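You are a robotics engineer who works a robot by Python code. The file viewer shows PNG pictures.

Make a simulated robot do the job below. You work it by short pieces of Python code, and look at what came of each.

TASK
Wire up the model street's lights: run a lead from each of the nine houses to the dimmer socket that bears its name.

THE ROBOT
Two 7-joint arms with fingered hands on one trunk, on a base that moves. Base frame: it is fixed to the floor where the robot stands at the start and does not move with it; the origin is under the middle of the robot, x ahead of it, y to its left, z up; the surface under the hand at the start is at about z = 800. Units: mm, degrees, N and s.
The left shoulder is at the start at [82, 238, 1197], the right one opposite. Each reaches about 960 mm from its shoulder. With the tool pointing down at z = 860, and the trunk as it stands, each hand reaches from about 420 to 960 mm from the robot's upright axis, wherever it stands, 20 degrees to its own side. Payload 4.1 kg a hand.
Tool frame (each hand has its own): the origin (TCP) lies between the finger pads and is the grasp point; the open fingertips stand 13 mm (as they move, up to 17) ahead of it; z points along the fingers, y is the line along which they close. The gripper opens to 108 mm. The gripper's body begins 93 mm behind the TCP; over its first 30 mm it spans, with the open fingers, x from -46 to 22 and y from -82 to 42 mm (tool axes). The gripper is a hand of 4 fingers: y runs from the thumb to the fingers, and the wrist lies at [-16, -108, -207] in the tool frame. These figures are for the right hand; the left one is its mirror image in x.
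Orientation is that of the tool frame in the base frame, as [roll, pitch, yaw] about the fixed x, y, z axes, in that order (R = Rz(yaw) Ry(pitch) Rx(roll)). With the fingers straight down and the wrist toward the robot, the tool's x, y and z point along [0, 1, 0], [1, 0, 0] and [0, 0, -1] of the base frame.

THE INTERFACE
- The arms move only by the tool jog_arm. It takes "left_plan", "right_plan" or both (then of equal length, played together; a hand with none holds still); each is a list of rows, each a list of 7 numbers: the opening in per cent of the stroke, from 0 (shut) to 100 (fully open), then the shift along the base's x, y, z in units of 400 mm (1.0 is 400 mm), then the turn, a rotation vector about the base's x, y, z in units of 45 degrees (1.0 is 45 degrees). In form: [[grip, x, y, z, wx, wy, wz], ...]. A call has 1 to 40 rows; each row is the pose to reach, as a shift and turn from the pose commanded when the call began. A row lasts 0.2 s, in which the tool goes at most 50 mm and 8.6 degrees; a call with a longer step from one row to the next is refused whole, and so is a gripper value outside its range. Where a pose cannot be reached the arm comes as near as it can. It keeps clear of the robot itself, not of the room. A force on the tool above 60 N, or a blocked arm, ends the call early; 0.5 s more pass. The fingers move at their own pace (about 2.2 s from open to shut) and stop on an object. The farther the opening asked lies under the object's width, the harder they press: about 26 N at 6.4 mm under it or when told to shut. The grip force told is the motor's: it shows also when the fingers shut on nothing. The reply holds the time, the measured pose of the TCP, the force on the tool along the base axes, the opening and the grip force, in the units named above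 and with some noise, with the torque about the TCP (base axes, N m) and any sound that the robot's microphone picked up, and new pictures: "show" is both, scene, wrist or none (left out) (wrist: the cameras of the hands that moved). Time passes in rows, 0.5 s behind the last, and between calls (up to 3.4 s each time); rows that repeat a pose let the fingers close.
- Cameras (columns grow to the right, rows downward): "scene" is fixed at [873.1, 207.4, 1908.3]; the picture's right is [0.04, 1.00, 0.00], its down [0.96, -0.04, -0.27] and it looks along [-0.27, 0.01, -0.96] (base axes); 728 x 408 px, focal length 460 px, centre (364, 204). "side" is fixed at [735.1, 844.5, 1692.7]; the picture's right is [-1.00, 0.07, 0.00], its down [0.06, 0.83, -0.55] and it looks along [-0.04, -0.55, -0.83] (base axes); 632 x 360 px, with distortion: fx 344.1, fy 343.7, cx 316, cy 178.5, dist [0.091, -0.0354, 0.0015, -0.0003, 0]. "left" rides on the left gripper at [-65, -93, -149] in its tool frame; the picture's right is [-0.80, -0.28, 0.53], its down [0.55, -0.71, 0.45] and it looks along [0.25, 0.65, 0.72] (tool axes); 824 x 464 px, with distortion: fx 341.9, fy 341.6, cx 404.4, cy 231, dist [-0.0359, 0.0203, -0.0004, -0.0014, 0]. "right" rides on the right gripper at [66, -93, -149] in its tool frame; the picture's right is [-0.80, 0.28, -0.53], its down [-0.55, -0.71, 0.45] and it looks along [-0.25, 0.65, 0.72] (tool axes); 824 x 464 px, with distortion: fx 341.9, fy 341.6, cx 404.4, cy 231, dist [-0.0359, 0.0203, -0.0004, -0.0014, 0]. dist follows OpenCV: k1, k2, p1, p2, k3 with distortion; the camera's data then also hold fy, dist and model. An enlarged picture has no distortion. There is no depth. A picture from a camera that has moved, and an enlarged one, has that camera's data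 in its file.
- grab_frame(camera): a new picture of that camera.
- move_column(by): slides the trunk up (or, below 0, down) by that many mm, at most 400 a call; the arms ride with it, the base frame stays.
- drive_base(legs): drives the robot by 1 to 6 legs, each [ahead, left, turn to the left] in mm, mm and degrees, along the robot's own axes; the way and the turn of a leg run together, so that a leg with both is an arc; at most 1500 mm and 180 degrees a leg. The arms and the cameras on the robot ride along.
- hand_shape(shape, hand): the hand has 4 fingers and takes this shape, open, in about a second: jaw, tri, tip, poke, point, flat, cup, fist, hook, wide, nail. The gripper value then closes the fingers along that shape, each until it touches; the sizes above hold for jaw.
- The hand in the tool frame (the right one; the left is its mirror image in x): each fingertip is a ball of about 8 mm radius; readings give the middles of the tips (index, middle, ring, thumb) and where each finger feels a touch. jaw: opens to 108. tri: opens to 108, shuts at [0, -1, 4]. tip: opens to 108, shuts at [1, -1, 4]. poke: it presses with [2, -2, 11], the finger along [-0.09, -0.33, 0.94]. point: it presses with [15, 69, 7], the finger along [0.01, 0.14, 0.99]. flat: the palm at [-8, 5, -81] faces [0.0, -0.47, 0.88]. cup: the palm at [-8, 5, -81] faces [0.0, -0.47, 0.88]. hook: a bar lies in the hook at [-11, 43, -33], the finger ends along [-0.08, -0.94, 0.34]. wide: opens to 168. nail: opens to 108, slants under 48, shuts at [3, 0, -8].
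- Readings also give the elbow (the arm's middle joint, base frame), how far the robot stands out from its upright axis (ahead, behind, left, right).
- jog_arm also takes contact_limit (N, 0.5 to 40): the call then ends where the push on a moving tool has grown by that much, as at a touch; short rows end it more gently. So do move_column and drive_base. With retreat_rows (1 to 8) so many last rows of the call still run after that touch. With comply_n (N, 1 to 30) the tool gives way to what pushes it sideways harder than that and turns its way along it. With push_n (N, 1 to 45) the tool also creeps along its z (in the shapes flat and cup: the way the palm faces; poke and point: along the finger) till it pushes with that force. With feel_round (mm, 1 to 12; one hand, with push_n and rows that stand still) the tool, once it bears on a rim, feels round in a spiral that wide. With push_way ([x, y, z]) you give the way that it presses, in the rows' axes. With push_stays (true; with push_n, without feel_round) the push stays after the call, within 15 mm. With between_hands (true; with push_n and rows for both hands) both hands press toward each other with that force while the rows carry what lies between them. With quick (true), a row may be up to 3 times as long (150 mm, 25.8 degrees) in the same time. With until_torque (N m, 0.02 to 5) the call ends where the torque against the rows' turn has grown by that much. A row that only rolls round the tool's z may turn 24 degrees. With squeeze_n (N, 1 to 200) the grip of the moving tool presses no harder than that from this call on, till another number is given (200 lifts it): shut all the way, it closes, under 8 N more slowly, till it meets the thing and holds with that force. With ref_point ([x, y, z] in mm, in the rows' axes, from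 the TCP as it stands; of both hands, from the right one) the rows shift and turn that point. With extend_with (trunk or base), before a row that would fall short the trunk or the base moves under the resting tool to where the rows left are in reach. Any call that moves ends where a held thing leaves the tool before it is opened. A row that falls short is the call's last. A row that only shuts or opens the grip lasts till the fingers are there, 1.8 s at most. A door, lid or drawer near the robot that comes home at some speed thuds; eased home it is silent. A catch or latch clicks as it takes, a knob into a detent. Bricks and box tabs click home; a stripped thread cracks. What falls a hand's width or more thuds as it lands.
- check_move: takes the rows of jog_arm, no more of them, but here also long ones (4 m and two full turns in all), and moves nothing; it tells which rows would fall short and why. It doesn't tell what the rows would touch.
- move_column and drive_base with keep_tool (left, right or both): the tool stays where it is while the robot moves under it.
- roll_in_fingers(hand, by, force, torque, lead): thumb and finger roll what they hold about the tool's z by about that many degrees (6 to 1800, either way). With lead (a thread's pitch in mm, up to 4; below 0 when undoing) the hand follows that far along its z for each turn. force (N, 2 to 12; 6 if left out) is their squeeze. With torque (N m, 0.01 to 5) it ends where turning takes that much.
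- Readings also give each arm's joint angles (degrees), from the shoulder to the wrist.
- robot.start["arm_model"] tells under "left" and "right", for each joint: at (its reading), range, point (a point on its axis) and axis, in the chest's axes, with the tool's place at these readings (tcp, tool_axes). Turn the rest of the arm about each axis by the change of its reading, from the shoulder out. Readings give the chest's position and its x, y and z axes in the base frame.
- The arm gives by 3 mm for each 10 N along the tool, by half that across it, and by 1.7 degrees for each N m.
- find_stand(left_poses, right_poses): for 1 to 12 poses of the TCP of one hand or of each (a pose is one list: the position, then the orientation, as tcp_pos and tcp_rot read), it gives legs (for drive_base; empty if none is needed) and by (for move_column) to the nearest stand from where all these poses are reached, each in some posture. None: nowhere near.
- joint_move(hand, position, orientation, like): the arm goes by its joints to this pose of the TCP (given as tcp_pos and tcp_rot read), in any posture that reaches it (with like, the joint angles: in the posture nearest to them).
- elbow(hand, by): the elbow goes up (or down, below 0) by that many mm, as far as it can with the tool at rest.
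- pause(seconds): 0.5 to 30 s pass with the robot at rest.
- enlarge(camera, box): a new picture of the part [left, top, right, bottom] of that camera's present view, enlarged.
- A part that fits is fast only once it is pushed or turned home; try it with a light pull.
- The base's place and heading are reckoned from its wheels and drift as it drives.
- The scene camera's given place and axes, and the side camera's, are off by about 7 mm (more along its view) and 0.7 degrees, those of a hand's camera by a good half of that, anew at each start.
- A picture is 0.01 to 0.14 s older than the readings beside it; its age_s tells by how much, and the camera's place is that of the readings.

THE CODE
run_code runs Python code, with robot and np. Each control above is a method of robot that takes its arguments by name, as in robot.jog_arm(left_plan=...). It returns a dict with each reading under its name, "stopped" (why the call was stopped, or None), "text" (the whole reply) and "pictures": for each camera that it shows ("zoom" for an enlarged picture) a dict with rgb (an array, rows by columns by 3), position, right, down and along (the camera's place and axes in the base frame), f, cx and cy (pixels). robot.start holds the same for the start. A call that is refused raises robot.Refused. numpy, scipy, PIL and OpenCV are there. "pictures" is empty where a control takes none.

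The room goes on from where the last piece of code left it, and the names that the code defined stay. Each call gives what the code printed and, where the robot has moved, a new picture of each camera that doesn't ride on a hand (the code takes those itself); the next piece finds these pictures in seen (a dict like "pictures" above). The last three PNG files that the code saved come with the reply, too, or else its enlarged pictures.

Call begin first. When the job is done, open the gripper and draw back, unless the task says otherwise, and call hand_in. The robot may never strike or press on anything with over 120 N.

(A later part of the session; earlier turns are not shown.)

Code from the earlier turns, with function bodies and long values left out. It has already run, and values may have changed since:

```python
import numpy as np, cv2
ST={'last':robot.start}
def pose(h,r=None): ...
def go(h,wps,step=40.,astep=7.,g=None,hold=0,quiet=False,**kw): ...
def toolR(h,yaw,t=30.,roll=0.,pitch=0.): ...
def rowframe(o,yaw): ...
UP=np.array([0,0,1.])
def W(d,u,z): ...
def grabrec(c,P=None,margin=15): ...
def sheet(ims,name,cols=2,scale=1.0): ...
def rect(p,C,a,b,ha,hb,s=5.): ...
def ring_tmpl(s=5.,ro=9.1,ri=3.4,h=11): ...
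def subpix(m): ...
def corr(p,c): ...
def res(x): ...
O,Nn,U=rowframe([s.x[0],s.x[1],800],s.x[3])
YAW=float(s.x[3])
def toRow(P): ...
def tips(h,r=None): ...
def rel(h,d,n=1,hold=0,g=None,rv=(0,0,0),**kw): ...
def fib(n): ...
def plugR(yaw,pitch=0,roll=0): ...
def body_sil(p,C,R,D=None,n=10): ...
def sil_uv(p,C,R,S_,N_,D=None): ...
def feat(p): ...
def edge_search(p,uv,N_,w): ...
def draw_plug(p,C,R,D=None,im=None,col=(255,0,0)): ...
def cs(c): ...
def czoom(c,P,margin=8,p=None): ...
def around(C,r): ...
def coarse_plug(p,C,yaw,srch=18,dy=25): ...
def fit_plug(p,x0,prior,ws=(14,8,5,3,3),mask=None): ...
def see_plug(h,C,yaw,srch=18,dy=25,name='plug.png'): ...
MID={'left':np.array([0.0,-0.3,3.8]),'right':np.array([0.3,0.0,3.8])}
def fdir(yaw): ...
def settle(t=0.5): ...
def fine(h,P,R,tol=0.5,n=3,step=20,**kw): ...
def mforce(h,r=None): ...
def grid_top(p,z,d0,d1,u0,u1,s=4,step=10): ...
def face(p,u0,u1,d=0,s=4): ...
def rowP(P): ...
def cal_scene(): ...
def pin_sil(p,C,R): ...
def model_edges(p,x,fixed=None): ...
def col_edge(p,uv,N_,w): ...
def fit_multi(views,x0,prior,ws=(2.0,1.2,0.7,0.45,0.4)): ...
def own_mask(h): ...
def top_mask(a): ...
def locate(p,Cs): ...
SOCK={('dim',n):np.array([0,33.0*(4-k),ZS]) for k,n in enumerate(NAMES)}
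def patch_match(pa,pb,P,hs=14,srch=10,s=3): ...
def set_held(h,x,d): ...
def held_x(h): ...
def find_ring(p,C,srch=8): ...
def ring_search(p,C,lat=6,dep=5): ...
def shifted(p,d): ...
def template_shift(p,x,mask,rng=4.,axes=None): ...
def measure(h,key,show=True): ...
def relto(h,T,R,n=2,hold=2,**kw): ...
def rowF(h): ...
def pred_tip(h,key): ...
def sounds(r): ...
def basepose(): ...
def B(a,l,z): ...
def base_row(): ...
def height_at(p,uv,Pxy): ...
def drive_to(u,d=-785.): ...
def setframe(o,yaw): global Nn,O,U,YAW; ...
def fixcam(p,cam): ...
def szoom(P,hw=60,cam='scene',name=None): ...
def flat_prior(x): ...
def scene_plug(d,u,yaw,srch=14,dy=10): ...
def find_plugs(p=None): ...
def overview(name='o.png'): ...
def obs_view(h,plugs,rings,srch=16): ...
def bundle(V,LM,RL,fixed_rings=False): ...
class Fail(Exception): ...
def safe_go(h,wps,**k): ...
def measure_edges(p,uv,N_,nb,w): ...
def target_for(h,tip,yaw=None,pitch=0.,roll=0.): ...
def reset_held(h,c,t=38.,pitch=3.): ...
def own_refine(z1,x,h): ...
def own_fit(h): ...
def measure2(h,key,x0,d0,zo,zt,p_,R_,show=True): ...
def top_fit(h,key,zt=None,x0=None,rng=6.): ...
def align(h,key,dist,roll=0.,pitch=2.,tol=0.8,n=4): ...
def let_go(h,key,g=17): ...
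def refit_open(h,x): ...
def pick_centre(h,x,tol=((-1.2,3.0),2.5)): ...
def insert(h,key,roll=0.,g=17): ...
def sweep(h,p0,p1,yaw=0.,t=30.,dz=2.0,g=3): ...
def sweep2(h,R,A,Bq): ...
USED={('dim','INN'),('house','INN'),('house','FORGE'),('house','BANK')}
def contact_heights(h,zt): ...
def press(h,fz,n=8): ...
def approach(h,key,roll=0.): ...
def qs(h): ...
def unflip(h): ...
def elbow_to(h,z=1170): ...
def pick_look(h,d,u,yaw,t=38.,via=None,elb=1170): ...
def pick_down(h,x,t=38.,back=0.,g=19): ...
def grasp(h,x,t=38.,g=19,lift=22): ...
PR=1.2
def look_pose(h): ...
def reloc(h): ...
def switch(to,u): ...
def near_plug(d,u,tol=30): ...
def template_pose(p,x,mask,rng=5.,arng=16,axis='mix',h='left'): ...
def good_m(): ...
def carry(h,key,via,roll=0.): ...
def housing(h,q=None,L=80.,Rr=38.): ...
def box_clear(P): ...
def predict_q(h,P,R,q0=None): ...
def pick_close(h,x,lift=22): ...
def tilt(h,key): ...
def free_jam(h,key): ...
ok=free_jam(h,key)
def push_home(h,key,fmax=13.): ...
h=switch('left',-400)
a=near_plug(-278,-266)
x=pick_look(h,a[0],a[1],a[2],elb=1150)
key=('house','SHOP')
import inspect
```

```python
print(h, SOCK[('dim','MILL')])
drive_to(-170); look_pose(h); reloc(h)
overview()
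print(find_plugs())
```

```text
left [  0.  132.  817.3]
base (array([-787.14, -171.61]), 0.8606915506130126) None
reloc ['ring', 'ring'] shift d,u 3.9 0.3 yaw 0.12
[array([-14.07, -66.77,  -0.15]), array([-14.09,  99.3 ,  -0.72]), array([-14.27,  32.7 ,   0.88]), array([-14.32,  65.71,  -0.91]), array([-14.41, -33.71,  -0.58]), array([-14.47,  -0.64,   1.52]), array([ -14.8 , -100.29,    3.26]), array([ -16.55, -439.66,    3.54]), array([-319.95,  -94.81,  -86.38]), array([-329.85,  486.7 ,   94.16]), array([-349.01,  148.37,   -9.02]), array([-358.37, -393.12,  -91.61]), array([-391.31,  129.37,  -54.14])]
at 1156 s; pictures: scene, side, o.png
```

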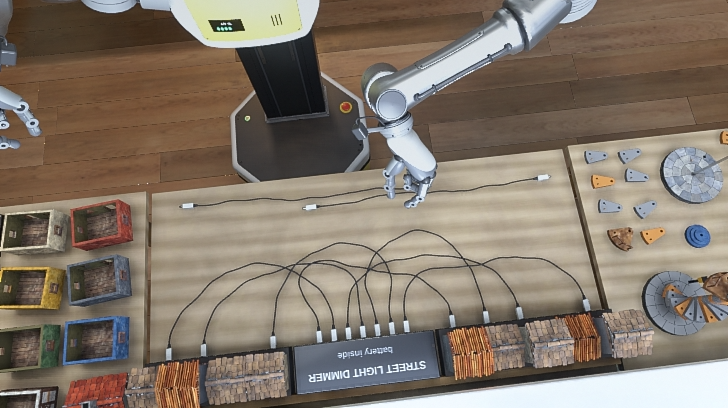

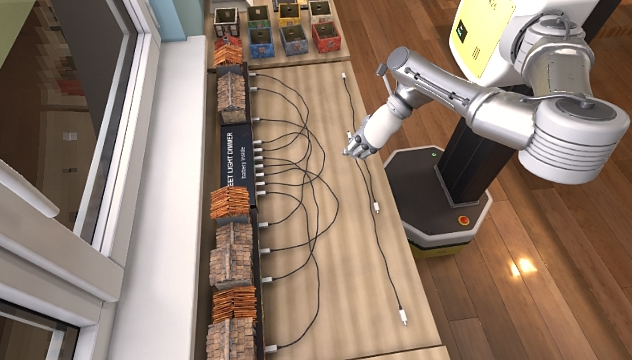

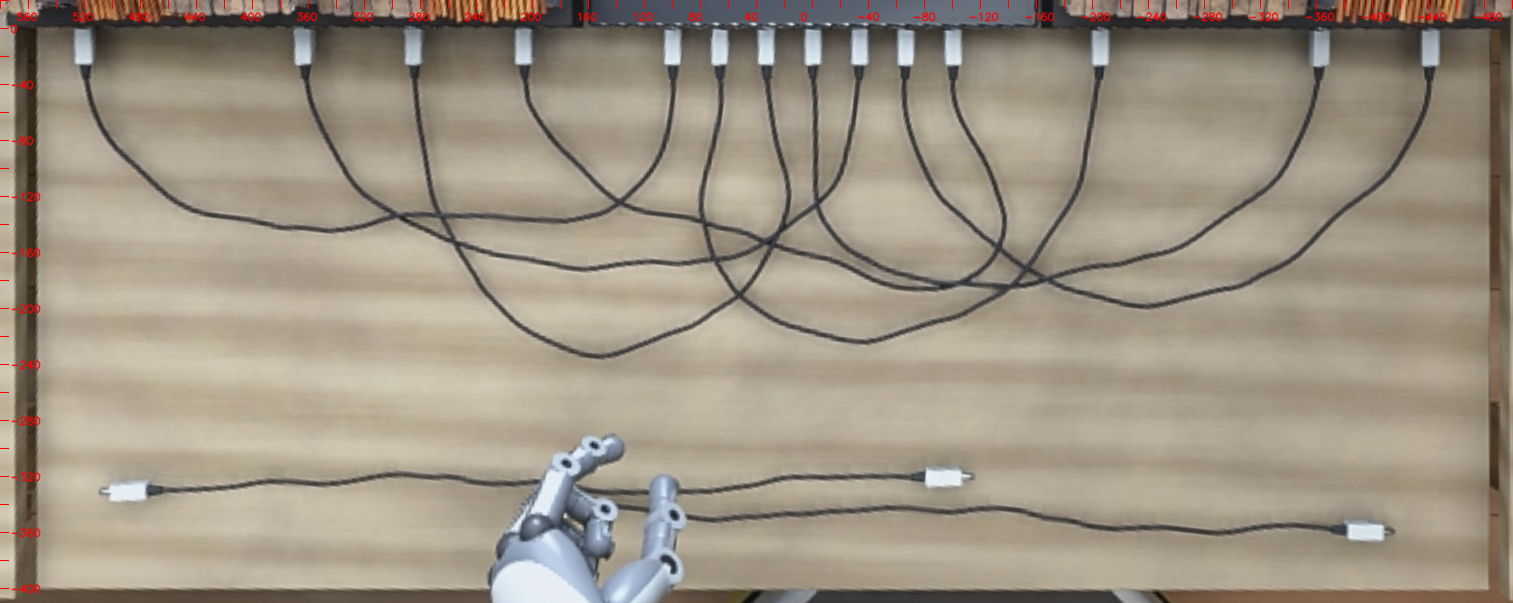

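```python
a=near_plug(-320,-95); print(a)
x=pick_look(h,a[0],a[1],a[2],elb=1160)
print(x)
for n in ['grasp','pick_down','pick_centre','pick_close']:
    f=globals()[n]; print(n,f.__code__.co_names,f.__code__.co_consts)
```

```text
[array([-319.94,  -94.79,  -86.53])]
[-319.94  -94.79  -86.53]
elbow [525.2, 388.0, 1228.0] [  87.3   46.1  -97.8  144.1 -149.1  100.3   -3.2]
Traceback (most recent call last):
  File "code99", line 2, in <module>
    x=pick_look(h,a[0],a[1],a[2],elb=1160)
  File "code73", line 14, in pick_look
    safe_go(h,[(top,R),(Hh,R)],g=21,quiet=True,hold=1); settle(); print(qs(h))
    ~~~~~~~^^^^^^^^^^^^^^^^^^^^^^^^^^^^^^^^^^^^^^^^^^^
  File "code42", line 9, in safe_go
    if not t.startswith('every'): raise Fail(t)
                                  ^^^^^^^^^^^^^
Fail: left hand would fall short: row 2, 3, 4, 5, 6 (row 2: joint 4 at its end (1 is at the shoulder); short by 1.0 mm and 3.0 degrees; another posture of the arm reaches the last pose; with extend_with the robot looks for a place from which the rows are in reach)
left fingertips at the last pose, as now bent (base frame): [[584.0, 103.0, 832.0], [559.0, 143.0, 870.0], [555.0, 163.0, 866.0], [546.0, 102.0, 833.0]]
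at 1158 s; pictures: scene, side
```

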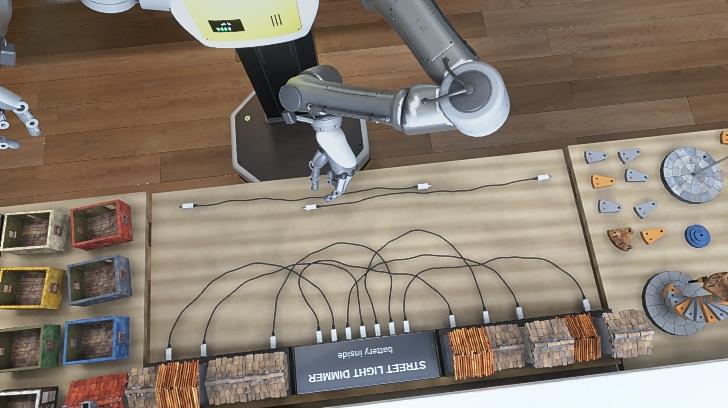

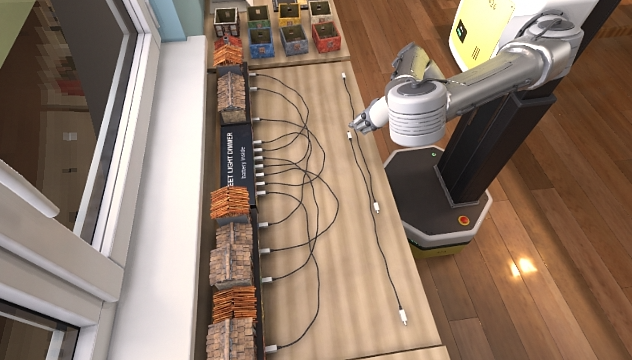

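```python
r=robot.pause(seconds=0.5)
print(r['text'])
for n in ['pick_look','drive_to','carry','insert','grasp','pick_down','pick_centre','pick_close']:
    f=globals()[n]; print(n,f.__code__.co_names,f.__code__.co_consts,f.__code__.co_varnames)
```

```text
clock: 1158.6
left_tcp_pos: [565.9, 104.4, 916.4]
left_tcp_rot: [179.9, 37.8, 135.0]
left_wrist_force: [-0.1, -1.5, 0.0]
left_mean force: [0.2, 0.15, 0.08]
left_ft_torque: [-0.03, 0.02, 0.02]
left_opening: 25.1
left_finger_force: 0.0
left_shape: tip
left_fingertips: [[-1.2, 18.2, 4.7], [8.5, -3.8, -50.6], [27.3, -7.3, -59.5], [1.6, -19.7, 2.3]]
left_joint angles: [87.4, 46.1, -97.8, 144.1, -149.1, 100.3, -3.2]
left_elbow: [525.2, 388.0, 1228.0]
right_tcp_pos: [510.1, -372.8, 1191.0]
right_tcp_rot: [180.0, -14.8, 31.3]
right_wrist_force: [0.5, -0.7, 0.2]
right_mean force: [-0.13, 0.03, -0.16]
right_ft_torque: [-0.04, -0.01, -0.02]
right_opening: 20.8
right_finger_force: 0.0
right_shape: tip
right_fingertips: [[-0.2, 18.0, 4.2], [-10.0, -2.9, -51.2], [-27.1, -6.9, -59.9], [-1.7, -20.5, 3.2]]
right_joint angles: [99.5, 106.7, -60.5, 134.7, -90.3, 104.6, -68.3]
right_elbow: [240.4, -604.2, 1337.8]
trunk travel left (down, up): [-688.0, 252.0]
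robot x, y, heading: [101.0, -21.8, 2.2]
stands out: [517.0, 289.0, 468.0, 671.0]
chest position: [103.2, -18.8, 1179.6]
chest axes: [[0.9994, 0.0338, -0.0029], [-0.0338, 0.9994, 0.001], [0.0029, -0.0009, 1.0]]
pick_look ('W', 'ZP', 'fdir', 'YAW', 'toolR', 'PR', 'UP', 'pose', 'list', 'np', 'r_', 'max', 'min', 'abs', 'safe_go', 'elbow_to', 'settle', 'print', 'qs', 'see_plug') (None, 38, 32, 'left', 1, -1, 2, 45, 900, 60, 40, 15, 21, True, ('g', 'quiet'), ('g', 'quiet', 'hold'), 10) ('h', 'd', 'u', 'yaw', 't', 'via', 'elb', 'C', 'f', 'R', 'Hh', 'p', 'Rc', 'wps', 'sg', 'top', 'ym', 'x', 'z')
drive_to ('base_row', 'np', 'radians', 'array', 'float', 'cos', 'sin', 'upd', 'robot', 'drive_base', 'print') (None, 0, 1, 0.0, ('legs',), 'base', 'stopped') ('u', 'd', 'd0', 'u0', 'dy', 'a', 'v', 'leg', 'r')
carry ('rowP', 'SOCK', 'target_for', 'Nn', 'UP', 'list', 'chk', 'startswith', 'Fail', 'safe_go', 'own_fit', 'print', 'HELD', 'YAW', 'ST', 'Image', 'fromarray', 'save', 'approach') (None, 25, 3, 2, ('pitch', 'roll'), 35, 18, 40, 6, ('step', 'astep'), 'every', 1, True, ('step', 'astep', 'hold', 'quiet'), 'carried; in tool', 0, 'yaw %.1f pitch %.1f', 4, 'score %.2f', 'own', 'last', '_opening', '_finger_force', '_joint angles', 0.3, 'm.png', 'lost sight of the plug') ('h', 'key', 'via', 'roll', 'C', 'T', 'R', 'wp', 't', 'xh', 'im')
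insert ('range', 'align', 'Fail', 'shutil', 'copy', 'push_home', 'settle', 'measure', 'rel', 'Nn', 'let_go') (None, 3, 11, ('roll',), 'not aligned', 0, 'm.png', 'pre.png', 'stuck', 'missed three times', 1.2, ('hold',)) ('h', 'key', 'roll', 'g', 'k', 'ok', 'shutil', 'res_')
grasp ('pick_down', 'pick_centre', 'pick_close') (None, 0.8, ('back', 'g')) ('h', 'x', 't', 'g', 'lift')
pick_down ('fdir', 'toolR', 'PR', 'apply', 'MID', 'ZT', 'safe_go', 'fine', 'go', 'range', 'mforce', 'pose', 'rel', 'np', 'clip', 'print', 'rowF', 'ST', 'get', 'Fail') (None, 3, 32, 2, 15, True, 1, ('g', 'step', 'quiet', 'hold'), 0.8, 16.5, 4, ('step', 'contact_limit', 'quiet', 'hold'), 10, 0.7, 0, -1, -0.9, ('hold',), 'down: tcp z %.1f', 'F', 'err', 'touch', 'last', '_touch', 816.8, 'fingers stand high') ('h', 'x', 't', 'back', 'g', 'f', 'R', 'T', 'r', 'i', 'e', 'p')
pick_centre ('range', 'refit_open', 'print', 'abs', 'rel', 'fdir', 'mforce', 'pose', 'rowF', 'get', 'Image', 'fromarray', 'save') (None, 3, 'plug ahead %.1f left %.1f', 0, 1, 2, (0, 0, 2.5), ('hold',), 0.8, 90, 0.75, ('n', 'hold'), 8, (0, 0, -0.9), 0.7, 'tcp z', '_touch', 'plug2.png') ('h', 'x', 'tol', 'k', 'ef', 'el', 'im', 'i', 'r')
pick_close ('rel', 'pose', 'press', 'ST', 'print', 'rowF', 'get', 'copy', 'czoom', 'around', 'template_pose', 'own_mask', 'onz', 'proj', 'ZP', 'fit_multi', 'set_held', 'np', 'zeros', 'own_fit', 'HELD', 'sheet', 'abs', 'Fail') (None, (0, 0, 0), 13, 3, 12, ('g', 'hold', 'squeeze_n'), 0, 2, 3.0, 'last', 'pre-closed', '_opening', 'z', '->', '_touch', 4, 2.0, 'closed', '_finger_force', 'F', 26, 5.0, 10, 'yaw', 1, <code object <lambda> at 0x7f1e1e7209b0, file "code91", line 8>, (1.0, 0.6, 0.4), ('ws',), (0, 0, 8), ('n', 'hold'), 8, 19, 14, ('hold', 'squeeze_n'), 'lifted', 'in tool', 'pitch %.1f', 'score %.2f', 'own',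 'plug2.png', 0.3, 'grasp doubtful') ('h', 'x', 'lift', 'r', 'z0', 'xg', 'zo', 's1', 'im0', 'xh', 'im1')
at 1159 s; pictures: scene, side
```

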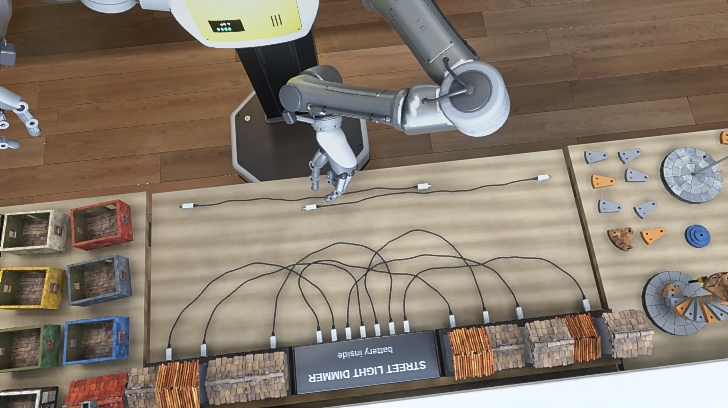

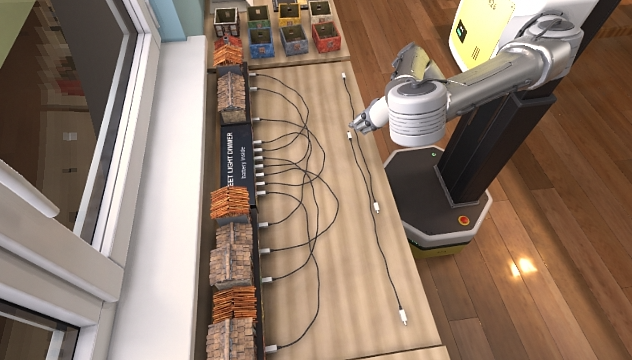

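```python
drive_to(-180,d=-832)
x=pick_look(h,a[0],a[1],a[2],elb=1160)
print(x)
```

```text
base (array([-831.55, -175.29]), 0.2425199167309302) None
elbow [445.5, 441.8, 1168.7] [  72.8   54.4  -80.   139.4 -152.    96.4  -23.2]
[  60.1   67.6  -82.2  125.2 -157.    37.8  -60.7]
plug row [-324.42  -93.99  804.8 ] yaw-row -89.0 score 0.91 inl 0.84
[565.73  67.35 804.8  -87.4   -0.01   0.01]
at 1165 s; pictures: scene, side, plug.png
```

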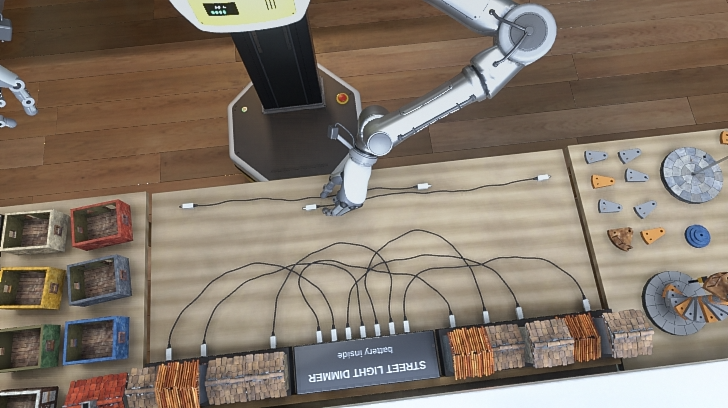

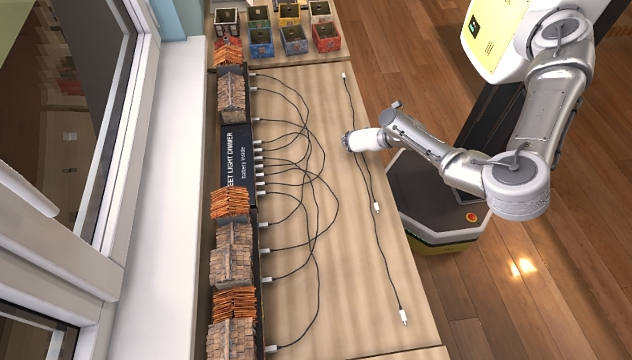

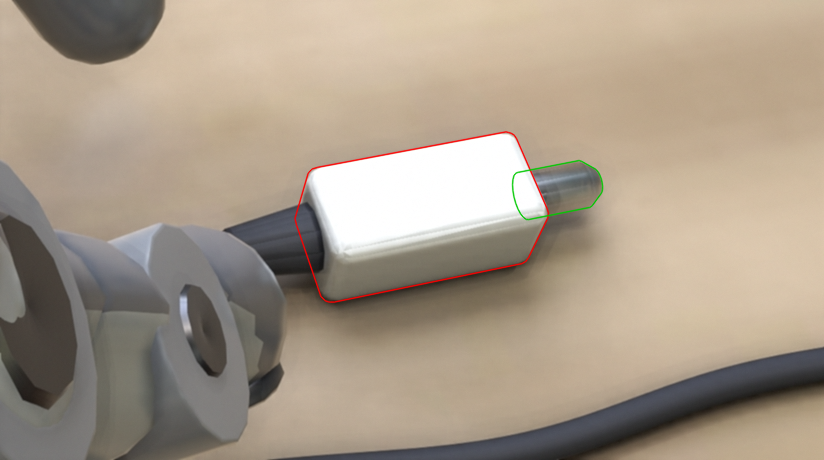

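```python
O=O-2.5*Nn+0.4*U
try:
    pick_down(h,x,back=0.8,g=17)
    pick_centre(h,x)
except Fail as e:
    print('FAIL',e)
print(ST['last']['text'] if 'text' in ST['last'] else ST['last'])
```

```text
down: tcp z 812.9 F [-0.53  0.27  2.17] err [-0.05  0.01] touch [None, None, None, [7.7, -20.6, 11.3]]
plug ahead 1.4 left 1.4
clock: 1174.5
left_tcp_pos: [566.0, 70.5, 812.9]
left_tcp_rot: [-178.4, 37.9, 93.7]
left_wrist_force: [-0.9, 0.0, 2.4]
left_mean force: [-0.54, 0.26, 2.17]
left_ft_torque: [-0.02, 0.08, 0.0]
left_opening: 18.6
left_finger_force: 0.1
left_shape: tip
left_fingertips: [[-1.0, 15.5, 3.7], [8.5, -3.8, -50.6], [26.9, -7.5, -60.6], [-0.3, -17.8, 3.7]]
left_touch: [-, -, -, [7.7, -20.6, 11.3]]
left_joint angles: [55.2, 61.9, -77.5, 122.4, -156.0, 39.6, -66.5]
left_elbow: [376.0, 505.5, 1109.7]
right_tcp_pos: [469.9, -382.2, 1190.3]
right_tcp_rot: [180.0, -14.8, 31.2]
right_wrist_force: [-0.4, -0.3, -0.7]
right_mean force: [0.17, -0.12, -0.19]
right_ft_torque: [-0.01, -0.02, 0.01]
right_opening: 20.8
right_finger_force: 0.2
right_shape: tip
right_fingertips: [[-0.2, 18.0, 4.2], [-10.0, -2.9, -51.2], [-27.1, -6.9, -59.9], [-1.7, -20.5, 3.2]]
right_joint angles: [99.3, 106.6, -60.4, 134.7, -90.4, 104.6, -68.2]
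right_elbow: [197.6, -617.0, 1335.8]
left joints allow a turn about the tool's z of: [150.0, -360.0]
trunk travel left (down, up): [-687.0, 253.0]
robot x, y, heading: [61.2, -27.6, 1.8]
stands out: [555.0, 289.0, 592.0, 671.0]
chest position: [61.7, -28.9, 1180.5]
chest axes: [[0.9994, 0.0336, -0.0026], [-0.0336, 0.9994, 0.0005], [0.0026, -0.0004, 1.0]]
at 1175 s; pictures: scene, side, plug2.png
```

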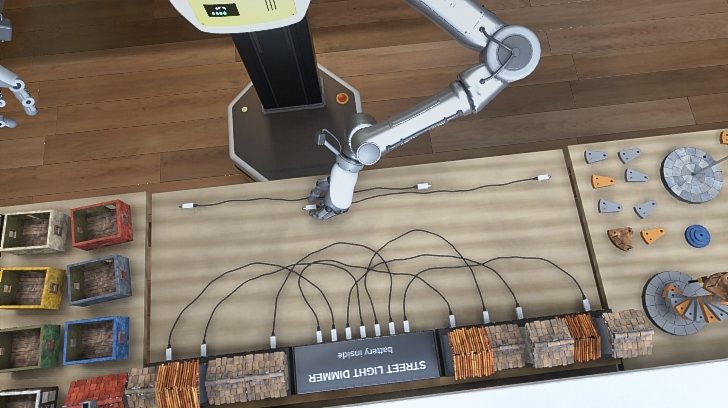

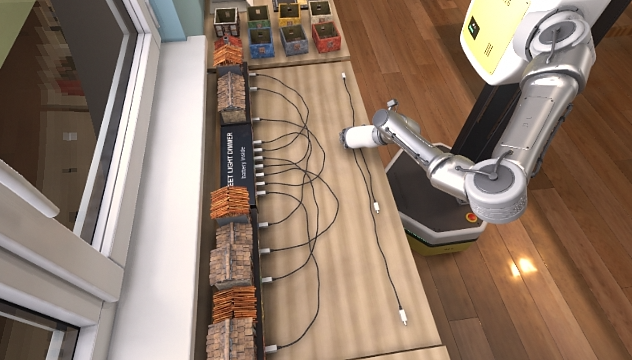

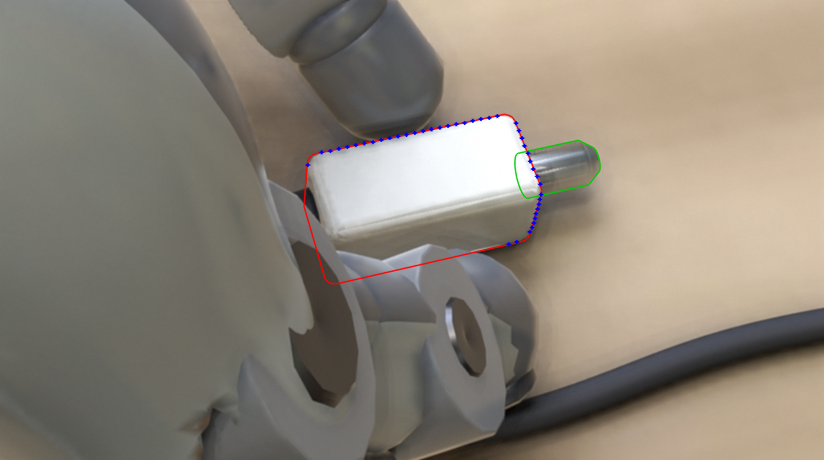

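```python
pick_close(h,x,lift=22)
print(qs(h))
```

```text
pre-closed 12.2 z 812.6 -> 812.6 [0.16 0.67 3.86] [[0.2, 5.9, 5.0], None, None, [5.7, -13.0, 9.7]]
closed 10.4 11.9 z 812.4 -> 812.4 F [-1.07  0.44  3.38]
lifted 0.2 18.8 in tool [ 1.6  -1.33 10.45] pitch -7.6 score 0.15 F [-0.01 -0.11  0.06]
Traceback (most recent call last):
  File "code103", line 1, in <module>
    pick_close(h,x,lift=22)
    ~~~~~~~~~~^^^^^^^^^^^^^
  File "code91", line 12, in pick_close
    if ST['own']<0.3 or not 4<r[h+'_opening']<13 or abs(xh[4])>10: raise Fail('grasp doubtful')
                                                                   ^^^^^^^^^^^^^^^^^^^^^^^^^^^^
Fail: grasp doubtful
at 1183 s; pictures: scene, side, plug2.png
```

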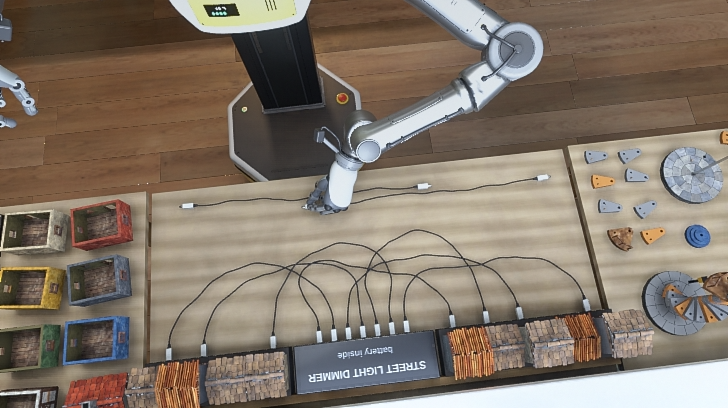

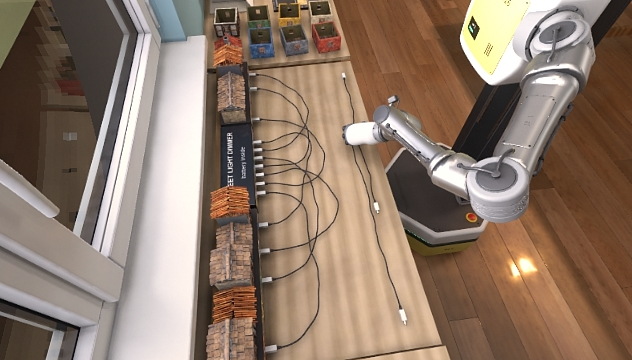

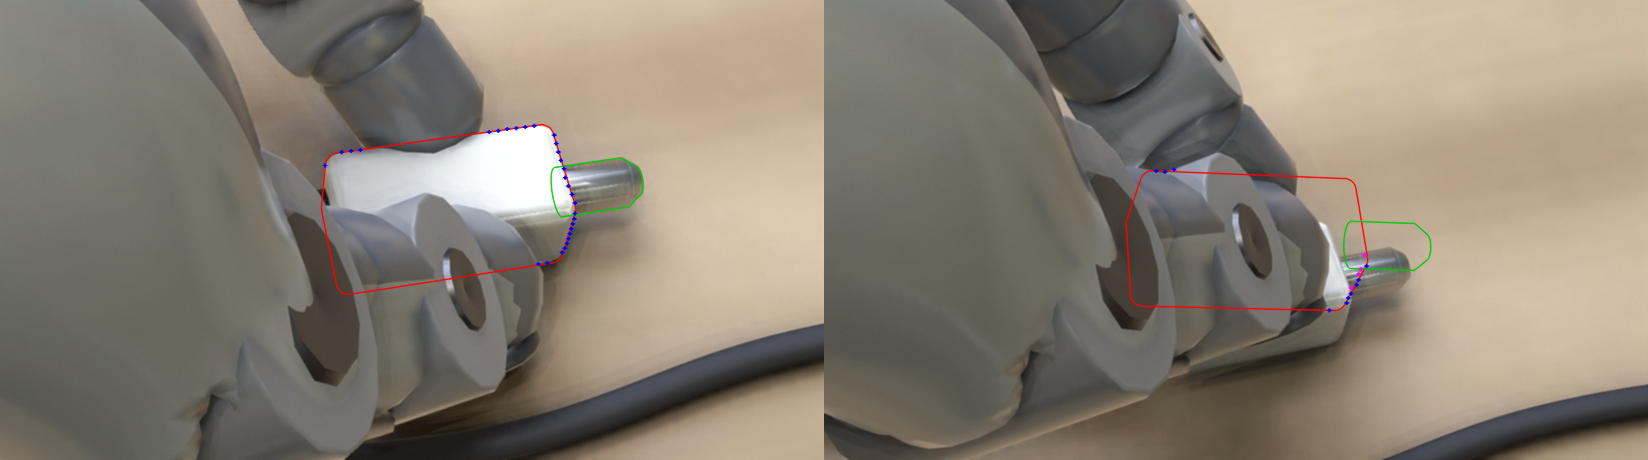

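```python
print(pose(h)[0])
rel(h,(0,0,18),hold=1)
x=pick_look(h,-322,-94,-87,elb=None)
print(x)
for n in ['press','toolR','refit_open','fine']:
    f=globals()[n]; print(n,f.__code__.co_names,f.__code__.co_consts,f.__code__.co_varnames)
print(MID, PR)
```

```text
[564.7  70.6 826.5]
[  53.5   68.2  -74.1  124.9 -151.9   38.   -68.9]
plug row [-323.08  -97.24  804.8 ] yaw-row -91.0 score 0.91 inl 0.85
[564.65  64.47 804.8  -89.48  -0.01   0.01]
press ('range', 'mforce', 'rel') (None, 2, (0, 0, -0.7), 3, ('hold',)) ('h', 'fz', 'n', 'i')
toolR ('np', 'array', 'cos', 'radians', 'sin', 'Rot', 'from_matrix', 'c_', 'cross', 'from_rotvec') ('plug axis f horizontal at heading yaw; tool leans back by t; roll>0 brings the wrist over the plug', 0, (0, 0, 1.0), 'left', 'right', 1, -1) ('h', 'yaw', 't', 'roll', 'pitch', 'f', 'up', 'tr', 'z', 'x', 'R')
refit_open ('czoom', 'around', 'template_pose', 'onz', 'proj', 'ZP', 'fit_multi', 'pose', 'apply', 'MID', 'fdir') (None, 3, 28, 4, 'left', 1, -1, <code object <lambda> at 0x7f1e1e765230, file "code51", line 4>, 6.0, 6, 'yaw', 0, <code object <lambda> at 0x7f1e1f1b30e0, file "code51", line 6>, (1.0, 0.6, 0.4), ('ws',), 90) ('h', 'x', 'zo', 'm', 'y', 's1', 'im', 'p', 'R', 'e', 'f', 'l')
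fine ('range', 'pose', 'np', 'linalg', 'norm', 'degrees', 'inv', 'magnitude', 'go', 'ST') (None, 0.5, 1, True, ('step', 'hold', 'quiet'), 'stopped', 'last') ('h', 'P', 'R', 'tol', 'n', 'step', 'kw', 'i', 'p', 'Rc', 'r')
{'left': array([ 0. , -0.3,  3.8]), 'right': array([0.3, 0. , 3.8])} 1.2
at 1189 s; pictures: scene, side, plug.png
```

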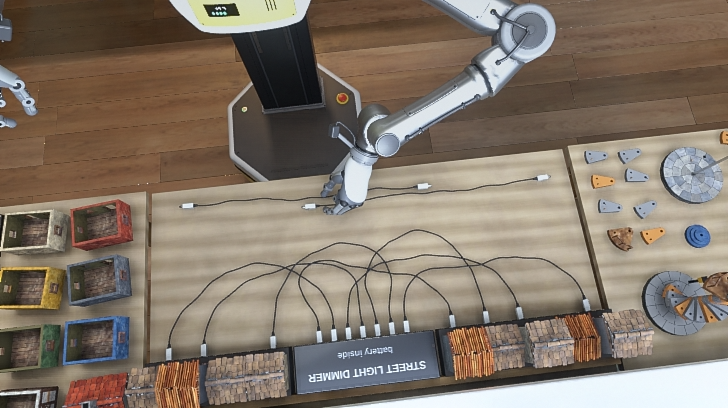

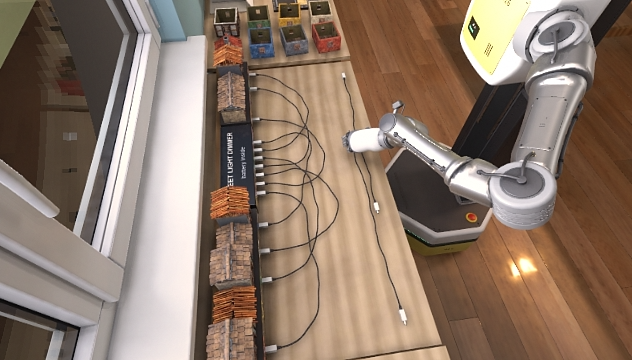

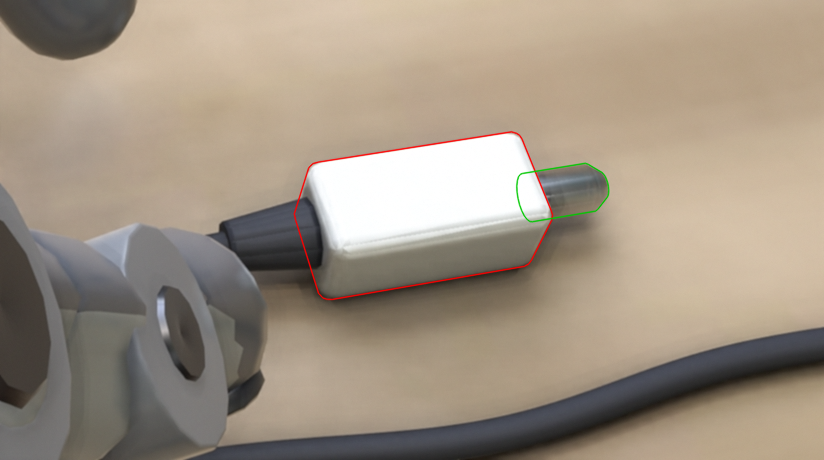

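```python
PR=4.2
try:
    pick_down(h,x,back=0.3,g=17)
    pick_centre(h,x)
except Fail as e:
    print('FAIL',e)
r=press(h,3.0)
r=ST['last']; print(r[h+'_tcp_pos'],r[h+'_tcp_rot'],r.get(h+'_touch'),r[h+'_fingertips'])
```

```text
down: tcp z 814.3 F [-0.11  0.33  1.68] err [-0.16  0.52] touch [[5.8, 17.0, 12.1], None, None, None]
plug ahead -1.3 left -1.6
tcp z 813.4 [ 0.11 -0.15  2.12] [[5.6, 17.1, 12.2], None, None, None]
plug ahead -1.3 left -0.9
tcp z 813.9 [0.08 0.36 2.1 ] [[6.1, 17.3, 12.4], None, None, None]
plug ahead 1.9 left 1.5
[563.1, 69.3, 813.6] [-174.8, 38.3, 93.8] [[4.9, 16.9, 12.5], None, None, None] [[-0.8, 16.3, 5.0], [8.4, -4.4, -51.3], [27.5, -8.3, -60.6], [0.4, -16.7, 3.5]]
at 1205 s; pictures: scene, side, plug2.png
```

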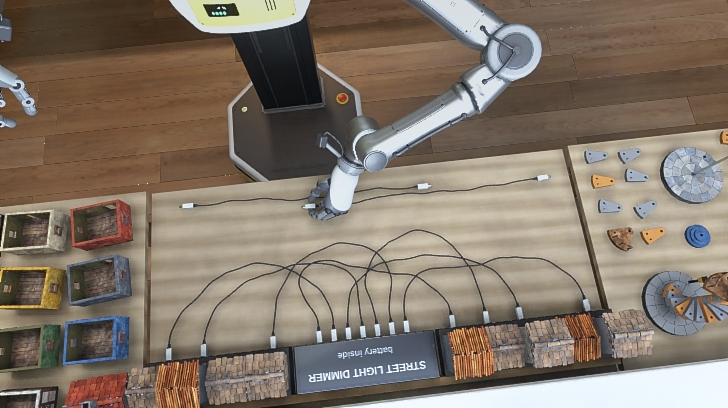

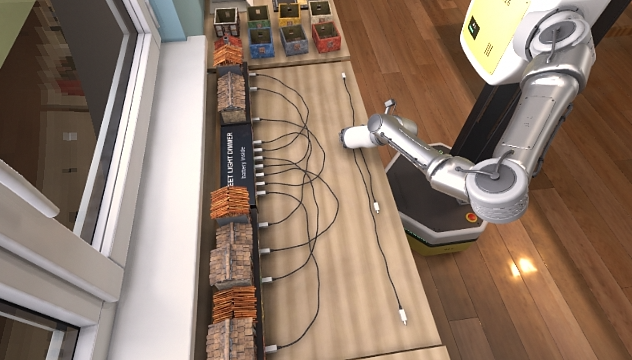

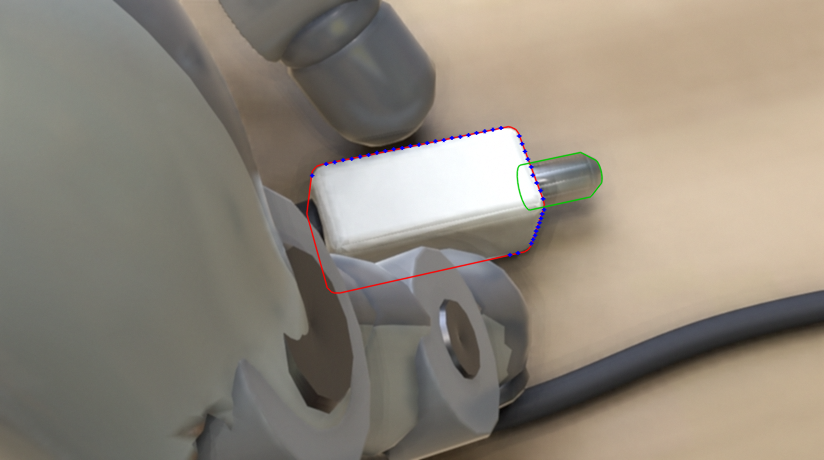

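```python
PR=1.8
p,Rc=pose(h)
R=toolR(h,x[3],38,PR)
go(h,p+np.array([0,0,0.3]),R,hold=2,quiet=True)
press(h,3.5)
r=robot.pause(seconds=0.5); print(r[h+'_tcp_pos'],r[h+'_tcp_rot'],r.get(h+'_touch'),r[h+'_fingertips'],r[h+'_mean force'])
print(refit_open(h,x)[:2])
```

```text
Traceback (most recent call last):
  File "code106", line 4, in <module>
    go(h,p+np.array([0,0,0.3]),R,hold=2,quiet=True)
    ~~^^^^^^^^^^^^^^^^^^^^^^^^^^^^^^^^^^^^^^^^^^^^^
  File "code4", line 30, in go
    rows,gc=rows_to(h,wps,step,astep,g,hold)
            ~~~~~~~^^^^^^^^^^^^^^^^^^^^^^^^^
  File "code4", line 16, in rows_to
    p=np.array(w[0],float) if w[0] is not None else pc; R=w[1] if len(w)>1 and w[1] is not None else Rc
                              ~^^^
IndexError: invalid index to scalar variable.
at 1205 s; pictures: none, as the robot has not moved
```

```python
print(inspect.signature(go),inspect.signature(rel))
go(h,[(p+np.array([0,0,0.3]),R)],hold=2,quiet=True)
press(h,3.5)
r=robot.pause(seconds=0.5); print(r[h+'_tcp_pos'],r[h+'_tcp_rot'],r.get(h+'_touch'),r[h+'_fingertips'],r[h+'_mean force'])
o_=refit_open(h,x); print(o_[:2] if not hasattr(o_[0],'shape') else [v for v in o_ if np.size(v)<10])
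```

```text
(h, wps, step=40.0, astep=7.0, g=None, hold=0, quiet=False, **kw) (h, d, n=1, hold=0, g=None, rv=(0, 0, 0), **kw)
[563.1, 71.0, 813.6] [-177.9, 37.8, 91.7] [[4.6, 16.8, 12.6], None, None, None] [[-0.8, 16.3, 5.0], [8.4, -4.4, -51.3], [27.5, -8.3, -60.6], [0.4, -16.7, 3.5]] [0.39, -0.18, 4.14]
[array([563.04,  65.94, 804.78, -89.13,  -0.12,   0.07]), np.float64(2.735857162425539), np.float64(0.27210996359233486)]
at 1206 s; pictures: scene, side, 2073_zoom.png
```

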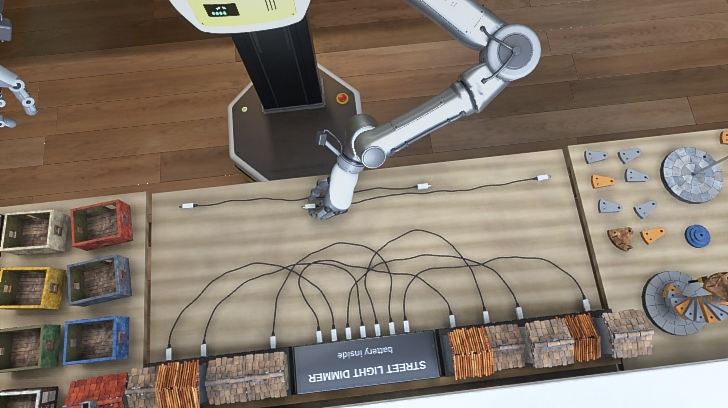

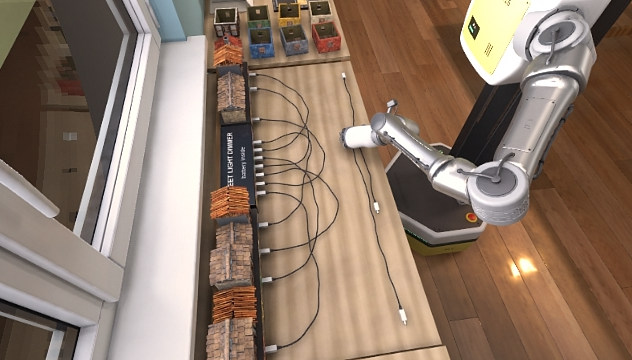

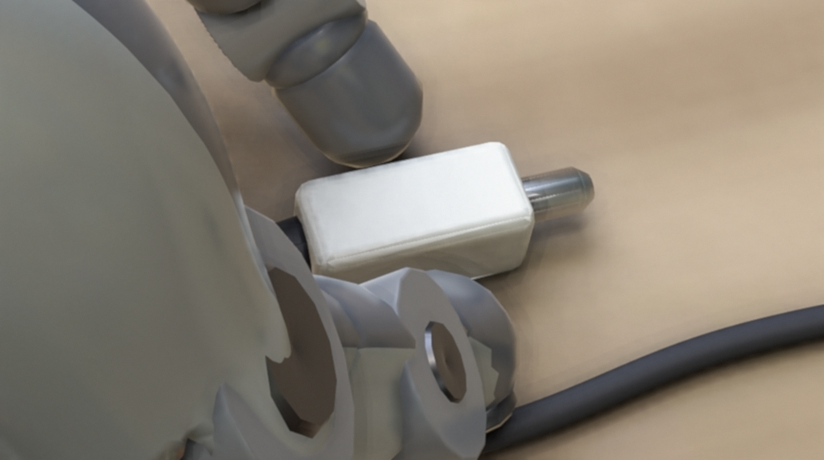

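```python
x=o_[0]
try:
    pick_close(h,x,lift=22)
except Fail as e:
    print('FAIL',e)
r=ST['last']; print(r[h+'_tcp_pos'],r[h+'_tcp_rot'],r.get(h+'_touch'),r[h+'_fingertips'],r[h+'_opening'])
PR=1.2
```

```text
pre-closed 14.3 z 812.5 -> 812.8 [ 0.78 -0.19  4.6 ] [[3.1, 11.8, 10.3], None, None, [4.8, -13.3, 10.4]]
closed 11.7 12.2 z 812.6 -> 812.6 F [ 0.89 -0.14  4.13]
lifted 8.8 8.4 in tool [-0.24 -0.14  9.37] pitch -0.9 score 0.48 F [-0.41  0.26 -0.04]
[563.1, 70.3, 832.8] [-177.5, 37.7, 92.1] [[-1.1, 5.7, 3.0], None, None, [-1.7, -6.5, 3.6]] [[-0.9, 11.0, 3.8], [10.8, -2.3, -64.8], [27.4, -5.1, -70.3], [-0.1, -12.2, 2.8]] 8.8
at 1215 s; pictures: scene, side, plug2.png
```

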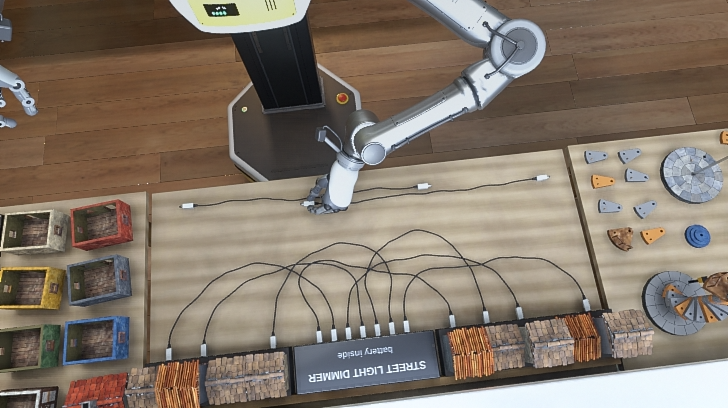

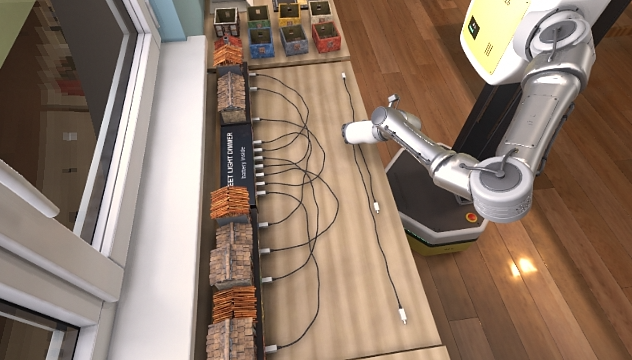

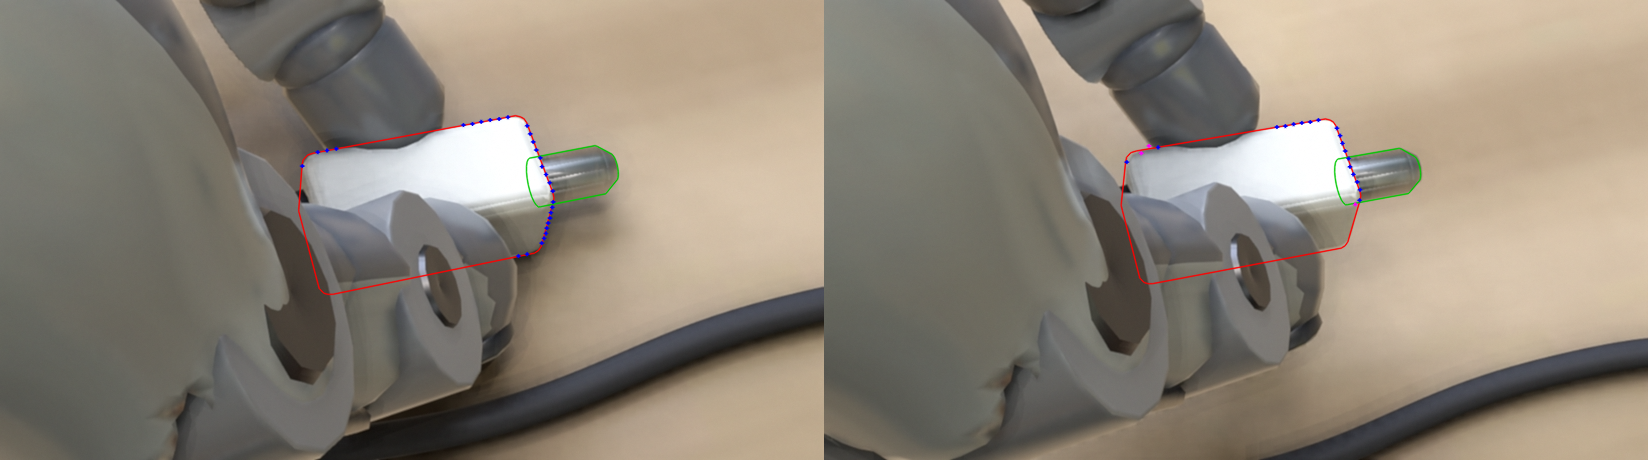

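```python
key=('dim','MILL')
carry(h,key,[(W(-280,-90,865),None),(W(-190,-10,872),toolR(h,YAW-50,38)),(W(-140,120,868),toolR(h,YAW-12,38))])
print(qs(h))
```

```text
carried; in tool [ 0.7  -0.67  9.32] yaw 0.1 pitch 3.8 score 0.74 9.5 8.9 [63.1, 47.9, -69.4, 86.5, -154.0, 93.1, -20.7]
tip-socket (d,u,z) [-23.96   4.12   0.62] yaw -0.4 pitch 2.3 roll 2.4 | ring 0.97 own 0.71 top 0.71 res 0.8 shift [-1.16  2.57 -0.84] in tool [ 0.69 -0.4  10.29]
[  65.4   43.5  -72.1   74.3 -152.2   86.7  -23.9]
at 1224 s; pictures: scene, side, m.png
```

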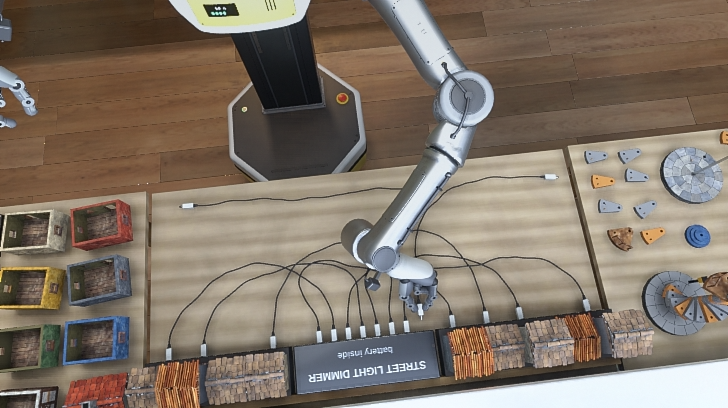

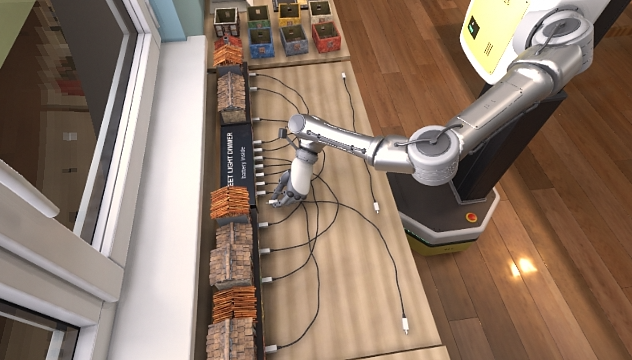

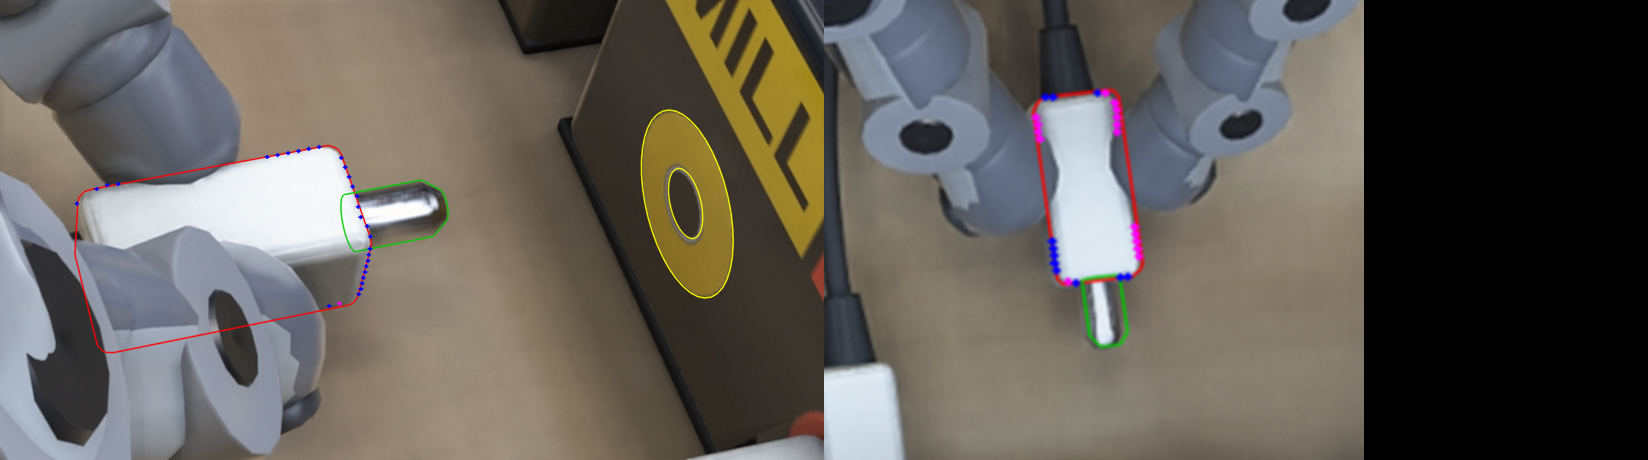

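```python
insert(h,key,g=14)
USED.add(key)
```

```text
tip-socket (d,u,z) [-11.01   0.06  -0.76] yaw -0.2 pitch 1.8 roll 2.4 | ring 0.95 own 0.70 top 0.74 res 0.6 shift [-0.58  2.21 -0.74] in tool [ 1.22  0.46 11.  ]
7 [ 6.12 -0.3  -0.56] F [-2.6   0.91  0.49]  8.3 19.4 [] 
8 [5.74 0.92 0.49] F [-6.35 -0.43  1.51] depth 4.8 u -0.1 yaw -0.1 8.4 18.8 [] 
9 [ 6.7   0.09 -0.16] F [-8.01 -0.2   1.61] depth 5.4 u -0.0 yaw -0.2 7.7 25.2 [] 
10 [ 8.33  1.05 -0.96] F [-10.61   0.27   2.42] depth 6.3 u -0.4 yaw 0.1 7.7 24.9 [] 
11 [ 9.63  0.5  -1.41] F [-7.54  0.27  2.12] depth 8.7 u -0.4 yaw 0.4 7.7 25.4 ['heard: snap'] 
12 [10.26  1.44 -0.81] F [-8.14  1.22  1.6 ] depth 9.6 u -0.4 yaw -0.5 7.8 24.9 [] 
13 [10.64  1.53 -1.26] F [-12.32   0.26   1.63] depth 9.7 u -0.4 yaw -0.5 7.9 24.8 [] 
pull [2.12 1.1  0.29] depth 9.5 []
open 15.0 [-0.1   0.23  0.31] [None, None, None, [2.6, -27.0, -2.5]]
seated depth 9.5 u 0.1 yaw 0.4
at 1257 s; pictures: scene, side, pre.png, m.png
```

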